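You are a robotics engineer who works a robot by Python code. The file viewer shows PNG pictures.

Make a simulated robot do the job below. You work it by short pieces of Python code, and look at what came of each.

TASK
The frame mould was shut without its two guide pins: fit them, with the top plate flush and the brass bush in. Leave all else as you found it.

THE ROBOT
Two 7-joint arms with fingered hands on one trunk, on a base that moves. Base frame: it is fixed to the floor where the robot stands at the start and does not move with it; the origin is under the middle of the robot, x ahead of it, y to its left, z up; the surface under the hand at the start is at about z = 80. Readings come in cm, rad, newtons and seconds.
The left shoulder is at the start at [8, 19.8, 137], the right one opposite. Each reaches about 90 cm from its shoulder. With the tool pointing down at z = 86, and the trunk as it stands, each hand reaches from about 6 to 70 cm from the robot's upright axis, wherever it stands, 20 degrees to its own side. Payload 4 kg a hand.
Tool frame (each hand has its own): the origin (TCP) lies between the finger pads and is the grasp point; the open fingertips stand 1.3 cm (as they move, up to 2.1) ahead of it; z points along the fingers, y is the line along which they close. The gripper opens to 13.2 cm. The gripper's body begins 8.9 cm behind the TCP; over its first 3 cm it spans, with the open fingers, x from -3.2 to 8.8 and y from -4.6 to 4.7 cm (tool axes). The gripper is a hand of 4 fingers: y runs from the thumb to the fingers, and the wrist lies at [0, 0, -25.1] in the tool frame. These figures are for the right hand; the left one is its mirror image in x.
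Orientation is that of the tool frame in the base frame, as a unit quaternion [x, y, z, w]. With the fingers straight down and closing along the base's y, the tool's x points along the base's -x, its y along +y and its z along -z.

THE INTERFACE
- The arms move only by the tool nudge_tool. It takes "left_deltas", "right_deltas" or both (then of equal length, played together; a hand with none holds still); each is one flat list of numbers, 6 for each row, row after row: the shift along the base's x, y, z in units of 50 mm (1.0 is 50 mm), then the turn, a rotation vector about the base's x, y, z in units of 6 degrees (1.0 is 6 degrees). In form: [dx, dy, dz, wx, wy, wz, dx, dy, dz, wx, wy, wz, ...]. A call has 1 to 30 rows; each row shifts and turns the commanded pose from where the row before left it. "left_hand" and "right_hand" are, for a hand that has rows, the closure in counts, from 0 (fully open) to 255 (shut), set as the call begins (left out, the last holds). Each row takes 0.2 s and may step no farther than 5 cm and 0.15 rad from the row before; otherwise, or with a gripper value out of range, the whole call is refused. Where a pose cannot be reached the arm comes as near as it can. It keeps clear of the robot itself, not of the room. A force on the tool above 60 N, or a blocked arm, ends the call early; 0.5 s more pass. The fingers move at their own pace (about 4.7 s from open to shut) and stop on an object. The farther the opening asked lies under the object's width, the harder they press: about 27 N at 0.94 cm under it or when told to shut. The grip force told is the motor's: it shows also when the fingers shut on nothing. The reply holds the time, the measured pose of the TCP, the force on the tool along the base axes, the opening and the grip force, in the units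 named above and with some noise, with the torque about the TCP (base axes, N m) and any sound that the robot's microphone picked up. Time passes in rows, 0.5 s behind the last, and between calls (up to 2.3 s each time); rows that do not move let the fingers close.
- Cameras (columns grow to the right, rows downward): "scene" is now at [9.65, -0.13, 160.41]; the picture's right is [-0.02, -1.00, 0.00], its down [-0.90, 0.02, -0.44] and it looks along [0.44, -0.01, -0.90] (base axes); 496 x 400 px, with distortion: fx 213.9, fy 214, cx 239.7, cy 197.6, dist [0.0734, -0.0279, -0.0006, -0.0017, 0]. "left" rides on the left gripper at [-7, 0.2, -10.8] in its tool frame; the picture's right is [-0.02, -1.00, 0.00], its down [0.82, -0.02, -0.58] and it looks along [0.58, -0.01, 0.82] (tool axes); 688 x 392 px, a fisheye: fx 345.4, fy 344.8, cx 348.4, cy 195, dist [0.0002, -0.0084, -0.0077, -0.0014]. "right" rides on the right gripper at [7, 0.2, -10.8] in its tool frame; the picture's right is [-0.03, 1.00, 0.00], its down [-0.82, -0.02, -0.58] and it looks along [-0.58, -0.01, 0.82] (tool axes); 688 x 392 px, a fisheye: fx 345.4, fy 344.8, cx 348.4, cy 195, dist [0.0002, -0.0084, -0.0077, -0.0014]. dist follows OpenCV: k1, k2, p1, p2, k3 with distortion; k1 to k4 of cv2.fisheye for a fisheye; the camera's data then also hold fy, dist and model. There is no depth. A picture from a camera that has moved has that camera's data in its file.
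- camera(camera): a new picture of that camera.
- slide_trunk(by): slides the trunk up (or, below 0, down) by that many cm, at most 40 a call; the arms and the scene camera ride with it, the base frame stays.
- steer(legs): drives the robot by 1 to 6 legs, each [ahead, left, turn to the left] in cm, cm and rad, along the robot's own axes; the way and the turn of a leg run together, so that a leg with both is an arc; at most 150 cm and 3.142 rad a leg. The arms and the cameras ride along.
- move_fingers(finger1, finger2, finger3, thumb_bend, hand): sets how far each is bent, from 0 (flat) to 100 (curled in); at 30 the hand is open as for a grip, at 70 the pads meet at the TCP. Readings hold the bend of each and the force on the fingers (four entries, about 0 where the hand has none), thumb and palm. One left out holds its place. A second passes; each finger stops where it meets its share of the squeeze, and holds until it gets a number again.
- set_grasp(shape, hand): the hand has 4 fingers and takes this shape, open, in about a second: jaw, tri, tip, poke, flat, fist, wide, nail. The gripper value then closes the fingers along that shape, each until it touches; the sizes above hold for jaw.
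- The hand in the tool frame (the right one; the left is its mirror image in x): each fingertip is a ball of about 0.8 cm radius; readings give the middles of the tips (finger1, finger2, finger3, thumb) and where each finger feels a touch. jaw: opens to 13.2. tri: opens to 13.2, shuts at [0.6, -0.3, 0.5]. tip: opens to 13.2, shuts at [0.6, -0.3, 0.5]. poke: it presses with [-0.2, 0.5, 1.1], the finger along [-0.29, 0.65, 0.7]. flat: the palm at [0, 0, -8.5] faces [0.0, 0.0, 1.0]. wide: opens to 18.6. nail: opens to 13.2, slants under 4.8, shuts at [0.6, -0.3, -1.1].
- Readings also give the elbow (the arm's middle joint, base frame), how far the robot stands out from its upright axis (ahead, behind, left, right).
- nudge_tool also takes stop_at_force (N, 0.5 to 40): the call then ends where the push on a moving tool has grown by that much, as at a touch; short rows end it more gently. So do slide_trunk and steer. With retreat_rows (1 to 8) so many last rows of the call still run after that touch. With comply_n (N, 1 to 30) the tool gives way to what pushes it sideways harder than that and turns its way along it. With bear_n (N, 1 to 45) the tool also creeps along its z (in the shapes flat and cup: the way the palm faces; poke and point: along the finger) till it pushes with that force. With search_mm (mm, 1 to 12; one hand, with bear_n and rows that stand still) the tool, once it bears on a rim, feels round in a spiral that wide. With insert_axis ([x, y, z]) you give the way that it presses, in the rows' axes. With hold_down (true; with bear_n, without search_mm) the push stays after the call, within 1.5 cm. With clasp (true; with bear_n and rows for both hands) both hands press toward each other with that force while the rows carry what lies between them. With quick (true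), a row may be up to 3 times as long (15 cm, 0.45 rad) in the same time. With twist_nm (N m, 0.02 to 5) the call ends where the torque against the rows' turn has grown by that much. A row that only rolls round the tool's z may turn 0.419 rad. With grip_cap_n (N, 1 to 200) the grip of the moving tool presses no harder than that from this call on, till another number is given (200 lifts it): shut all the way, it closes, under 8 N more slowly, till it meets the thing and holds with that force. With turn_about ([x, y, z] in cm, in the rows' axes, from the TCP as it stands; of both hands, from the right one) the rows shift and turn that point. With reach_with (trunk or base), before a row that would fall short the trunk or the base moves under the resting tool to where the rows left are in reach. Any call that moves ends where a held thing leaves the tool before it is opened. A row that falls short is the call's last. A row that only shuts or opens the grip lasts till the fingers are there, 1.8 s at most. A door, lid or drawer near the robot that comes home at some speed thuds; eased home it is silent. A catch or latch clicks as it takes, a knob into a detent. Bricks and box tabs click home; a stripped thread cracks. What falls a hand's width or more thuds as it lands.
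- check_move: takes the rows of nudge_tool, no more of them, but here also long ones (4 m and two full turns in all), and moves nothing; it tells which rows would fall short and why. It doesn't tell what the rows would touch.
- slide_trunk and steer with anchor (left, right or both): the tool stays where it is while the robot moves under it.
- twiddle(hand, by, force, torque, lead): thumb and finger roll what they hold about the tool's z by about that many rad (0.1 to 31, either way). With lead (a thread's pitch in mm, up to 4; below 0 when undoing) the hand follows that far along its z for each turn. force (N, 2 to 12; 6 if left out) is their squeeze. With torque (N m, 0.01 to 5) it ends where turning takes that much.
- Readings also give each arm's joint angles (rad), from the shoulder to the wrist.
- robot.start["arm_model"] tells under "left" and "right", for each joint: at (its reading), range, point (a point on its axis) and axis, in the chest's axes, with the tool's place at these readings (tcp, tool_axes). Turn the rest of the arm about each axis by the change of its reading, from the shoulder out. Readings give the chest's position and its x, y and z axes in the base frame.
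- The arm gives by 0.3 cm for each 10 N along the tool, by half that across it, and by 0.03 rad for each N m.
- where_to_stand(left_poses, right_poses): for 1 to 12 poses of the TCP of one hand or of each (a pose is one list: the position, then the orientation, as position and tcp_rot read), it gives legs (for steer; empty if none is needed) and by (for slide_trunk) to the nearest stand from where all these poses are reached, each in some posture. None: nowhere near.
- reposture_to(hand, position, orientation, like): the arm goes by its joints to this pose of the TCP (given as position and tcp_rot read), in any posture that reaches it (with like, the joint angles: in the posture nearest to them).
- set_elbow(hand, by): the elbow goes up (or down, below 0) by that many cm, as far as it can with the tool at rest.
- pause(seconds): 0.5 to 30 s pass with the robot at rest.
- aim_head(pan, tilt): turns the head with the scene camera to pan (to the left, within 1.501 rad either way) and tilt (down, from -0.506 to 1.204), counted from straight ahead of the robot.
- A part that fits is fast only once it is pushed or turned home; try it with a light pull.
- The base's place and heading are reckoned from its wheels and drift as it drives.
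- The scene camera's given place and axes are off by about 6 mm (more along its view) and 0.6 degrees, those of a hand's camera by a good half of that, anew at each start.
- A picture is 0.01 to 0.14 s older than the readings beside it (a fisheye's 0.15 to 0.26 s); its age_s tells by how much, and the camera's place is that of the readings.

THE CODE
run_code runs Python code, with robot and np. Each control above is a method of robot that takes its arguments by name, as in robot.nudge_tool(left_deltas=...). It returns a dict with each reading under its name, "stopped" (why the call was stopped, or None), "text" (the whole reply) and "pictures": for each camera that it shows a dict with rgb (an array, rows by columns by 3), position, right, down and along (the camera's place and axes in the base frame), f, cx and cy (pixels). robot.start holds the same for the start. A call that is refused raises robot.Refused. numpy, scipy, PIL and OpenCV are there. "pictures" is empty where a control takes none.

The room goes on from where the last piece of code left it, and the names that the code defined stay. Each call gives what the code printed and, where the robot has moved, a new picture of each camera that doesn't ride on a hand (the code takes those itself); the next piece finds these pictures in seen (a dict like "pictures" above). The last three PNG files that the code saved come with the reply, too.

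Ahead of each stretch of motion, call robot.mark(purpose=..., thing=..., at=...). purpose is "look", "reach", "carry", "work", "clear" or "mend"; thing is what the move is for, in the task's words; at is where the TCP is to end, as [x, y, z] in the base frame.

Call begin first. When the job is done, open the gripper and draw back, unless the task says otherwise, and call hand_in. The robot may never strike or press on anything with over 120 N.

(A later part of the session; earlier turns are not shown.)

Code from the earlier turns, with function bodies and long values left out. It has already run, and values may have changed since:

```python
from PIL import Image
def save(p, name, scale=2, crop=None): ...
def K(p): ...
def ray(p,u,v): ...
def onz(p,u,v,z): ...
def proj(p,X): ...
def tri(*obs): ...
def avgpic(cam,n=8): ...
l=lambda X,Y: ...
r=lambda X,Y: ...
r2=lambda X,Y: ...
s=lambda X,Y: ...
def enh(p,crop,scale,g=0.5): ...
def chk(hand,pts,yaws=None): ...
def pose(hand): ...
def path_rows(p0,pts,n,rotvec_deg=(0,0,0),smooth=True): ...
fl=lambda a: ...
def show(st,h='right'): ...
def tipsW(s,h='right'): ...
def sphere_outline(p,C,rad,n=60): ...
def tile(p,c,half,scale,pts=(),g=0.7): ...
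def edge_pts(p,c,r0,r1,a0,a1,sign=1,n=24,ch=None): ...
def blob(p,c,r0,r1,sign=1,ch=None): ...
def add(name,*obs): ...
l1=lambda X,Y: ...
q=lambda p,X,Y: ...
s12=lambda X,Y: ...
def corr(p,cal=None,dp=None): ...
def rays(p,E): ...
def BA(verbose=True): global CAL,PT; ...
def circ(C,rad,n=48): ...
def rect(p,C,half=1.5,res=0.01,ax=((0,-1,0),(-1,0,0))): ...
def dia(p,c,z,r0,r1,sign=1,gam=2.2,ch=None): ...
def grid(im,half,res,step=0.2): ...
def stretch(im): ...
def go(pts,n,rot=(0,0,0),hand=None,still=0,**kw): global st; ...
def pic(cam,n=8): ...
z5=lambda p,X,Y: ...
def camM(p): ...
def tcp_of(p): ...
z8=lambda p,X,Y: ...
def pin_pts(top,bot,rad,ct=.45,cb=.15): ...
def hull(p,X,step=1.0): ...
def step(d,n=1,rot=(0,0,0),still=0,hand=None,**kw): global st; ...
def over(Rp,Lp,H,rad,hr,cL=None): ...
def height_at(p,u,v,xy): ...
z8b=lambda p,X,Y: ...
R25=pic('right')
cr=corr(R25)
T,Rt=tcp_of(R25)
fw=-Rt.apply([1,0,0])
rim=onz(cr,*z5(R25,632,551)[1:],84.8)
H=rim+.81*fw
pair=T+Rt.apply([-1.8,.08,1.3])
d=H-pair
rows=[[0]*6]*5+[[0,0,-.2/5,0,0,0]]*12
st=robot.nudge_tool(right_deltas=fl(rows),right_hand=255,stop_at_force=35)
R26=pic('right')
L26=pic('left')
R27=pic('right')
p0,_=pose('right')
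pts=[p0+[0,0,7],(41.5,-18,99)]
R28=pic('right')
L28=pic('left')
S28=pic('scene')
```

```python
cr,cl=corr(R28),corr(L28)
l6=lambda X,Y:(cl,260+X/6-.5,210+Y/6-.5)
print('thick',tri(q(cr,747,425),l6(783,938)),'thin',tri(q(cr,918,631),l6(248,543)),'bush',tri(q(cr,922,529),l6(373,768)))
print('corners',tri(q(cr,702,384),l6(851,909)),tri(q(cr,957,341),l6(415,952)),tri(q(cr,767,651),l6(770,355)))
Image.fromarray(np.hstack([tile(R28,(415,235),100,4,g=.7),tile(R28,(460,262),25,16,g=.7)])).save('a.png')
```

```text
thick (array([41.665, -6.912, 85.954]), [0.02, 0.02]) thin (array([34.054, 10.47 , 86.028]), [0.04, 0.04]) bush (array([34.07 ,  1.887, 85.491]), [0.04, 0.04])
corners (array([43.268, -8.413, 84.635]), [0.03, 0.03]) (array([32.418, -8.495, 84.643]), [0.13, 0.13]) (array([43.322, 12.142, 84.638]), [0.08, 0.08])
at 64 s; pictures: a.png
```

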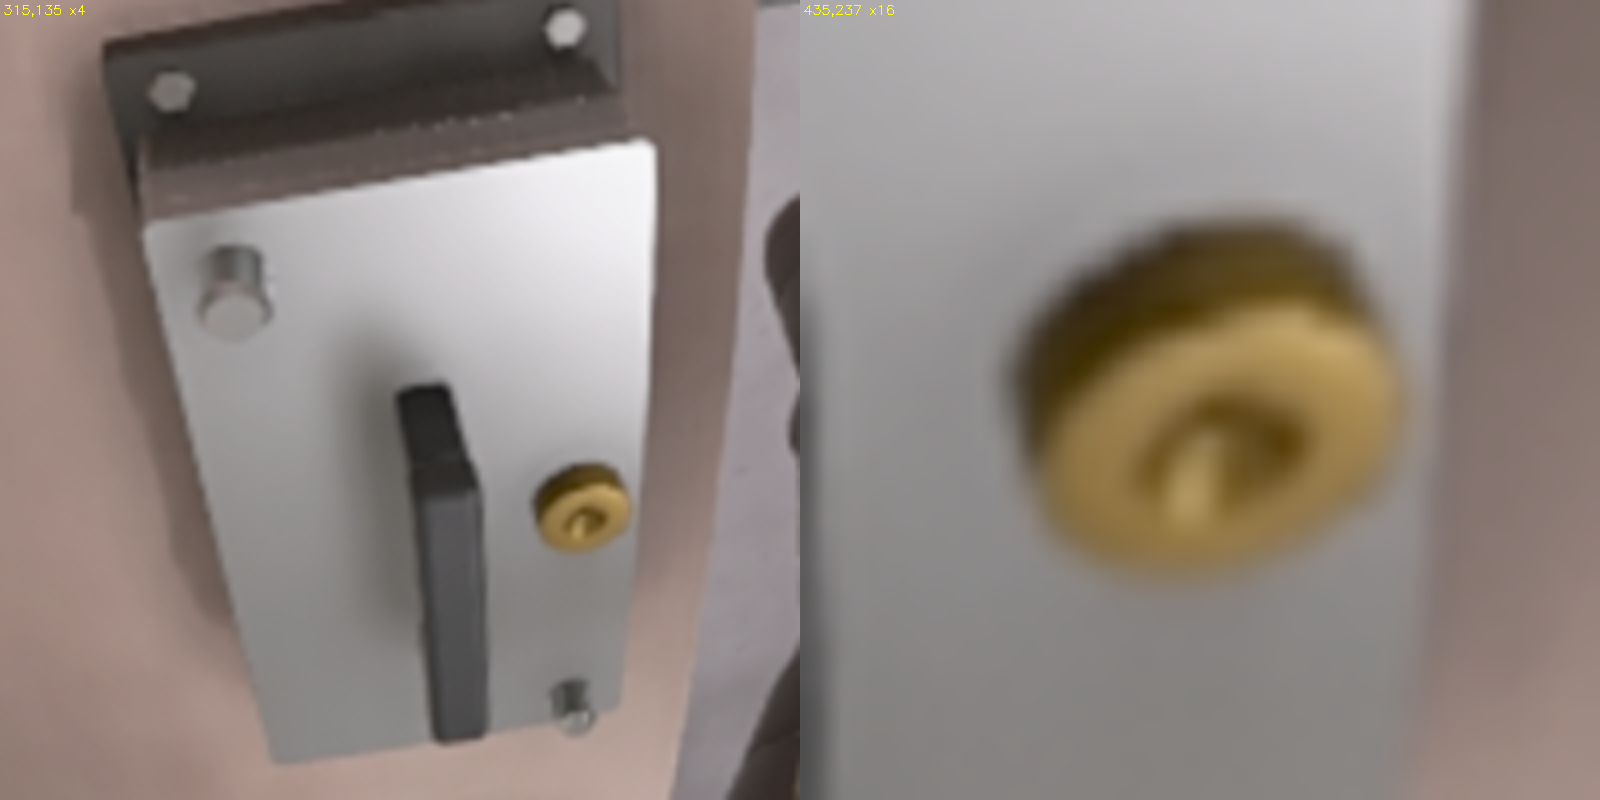

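Request:
hand_in()

```text
Handed in.
```

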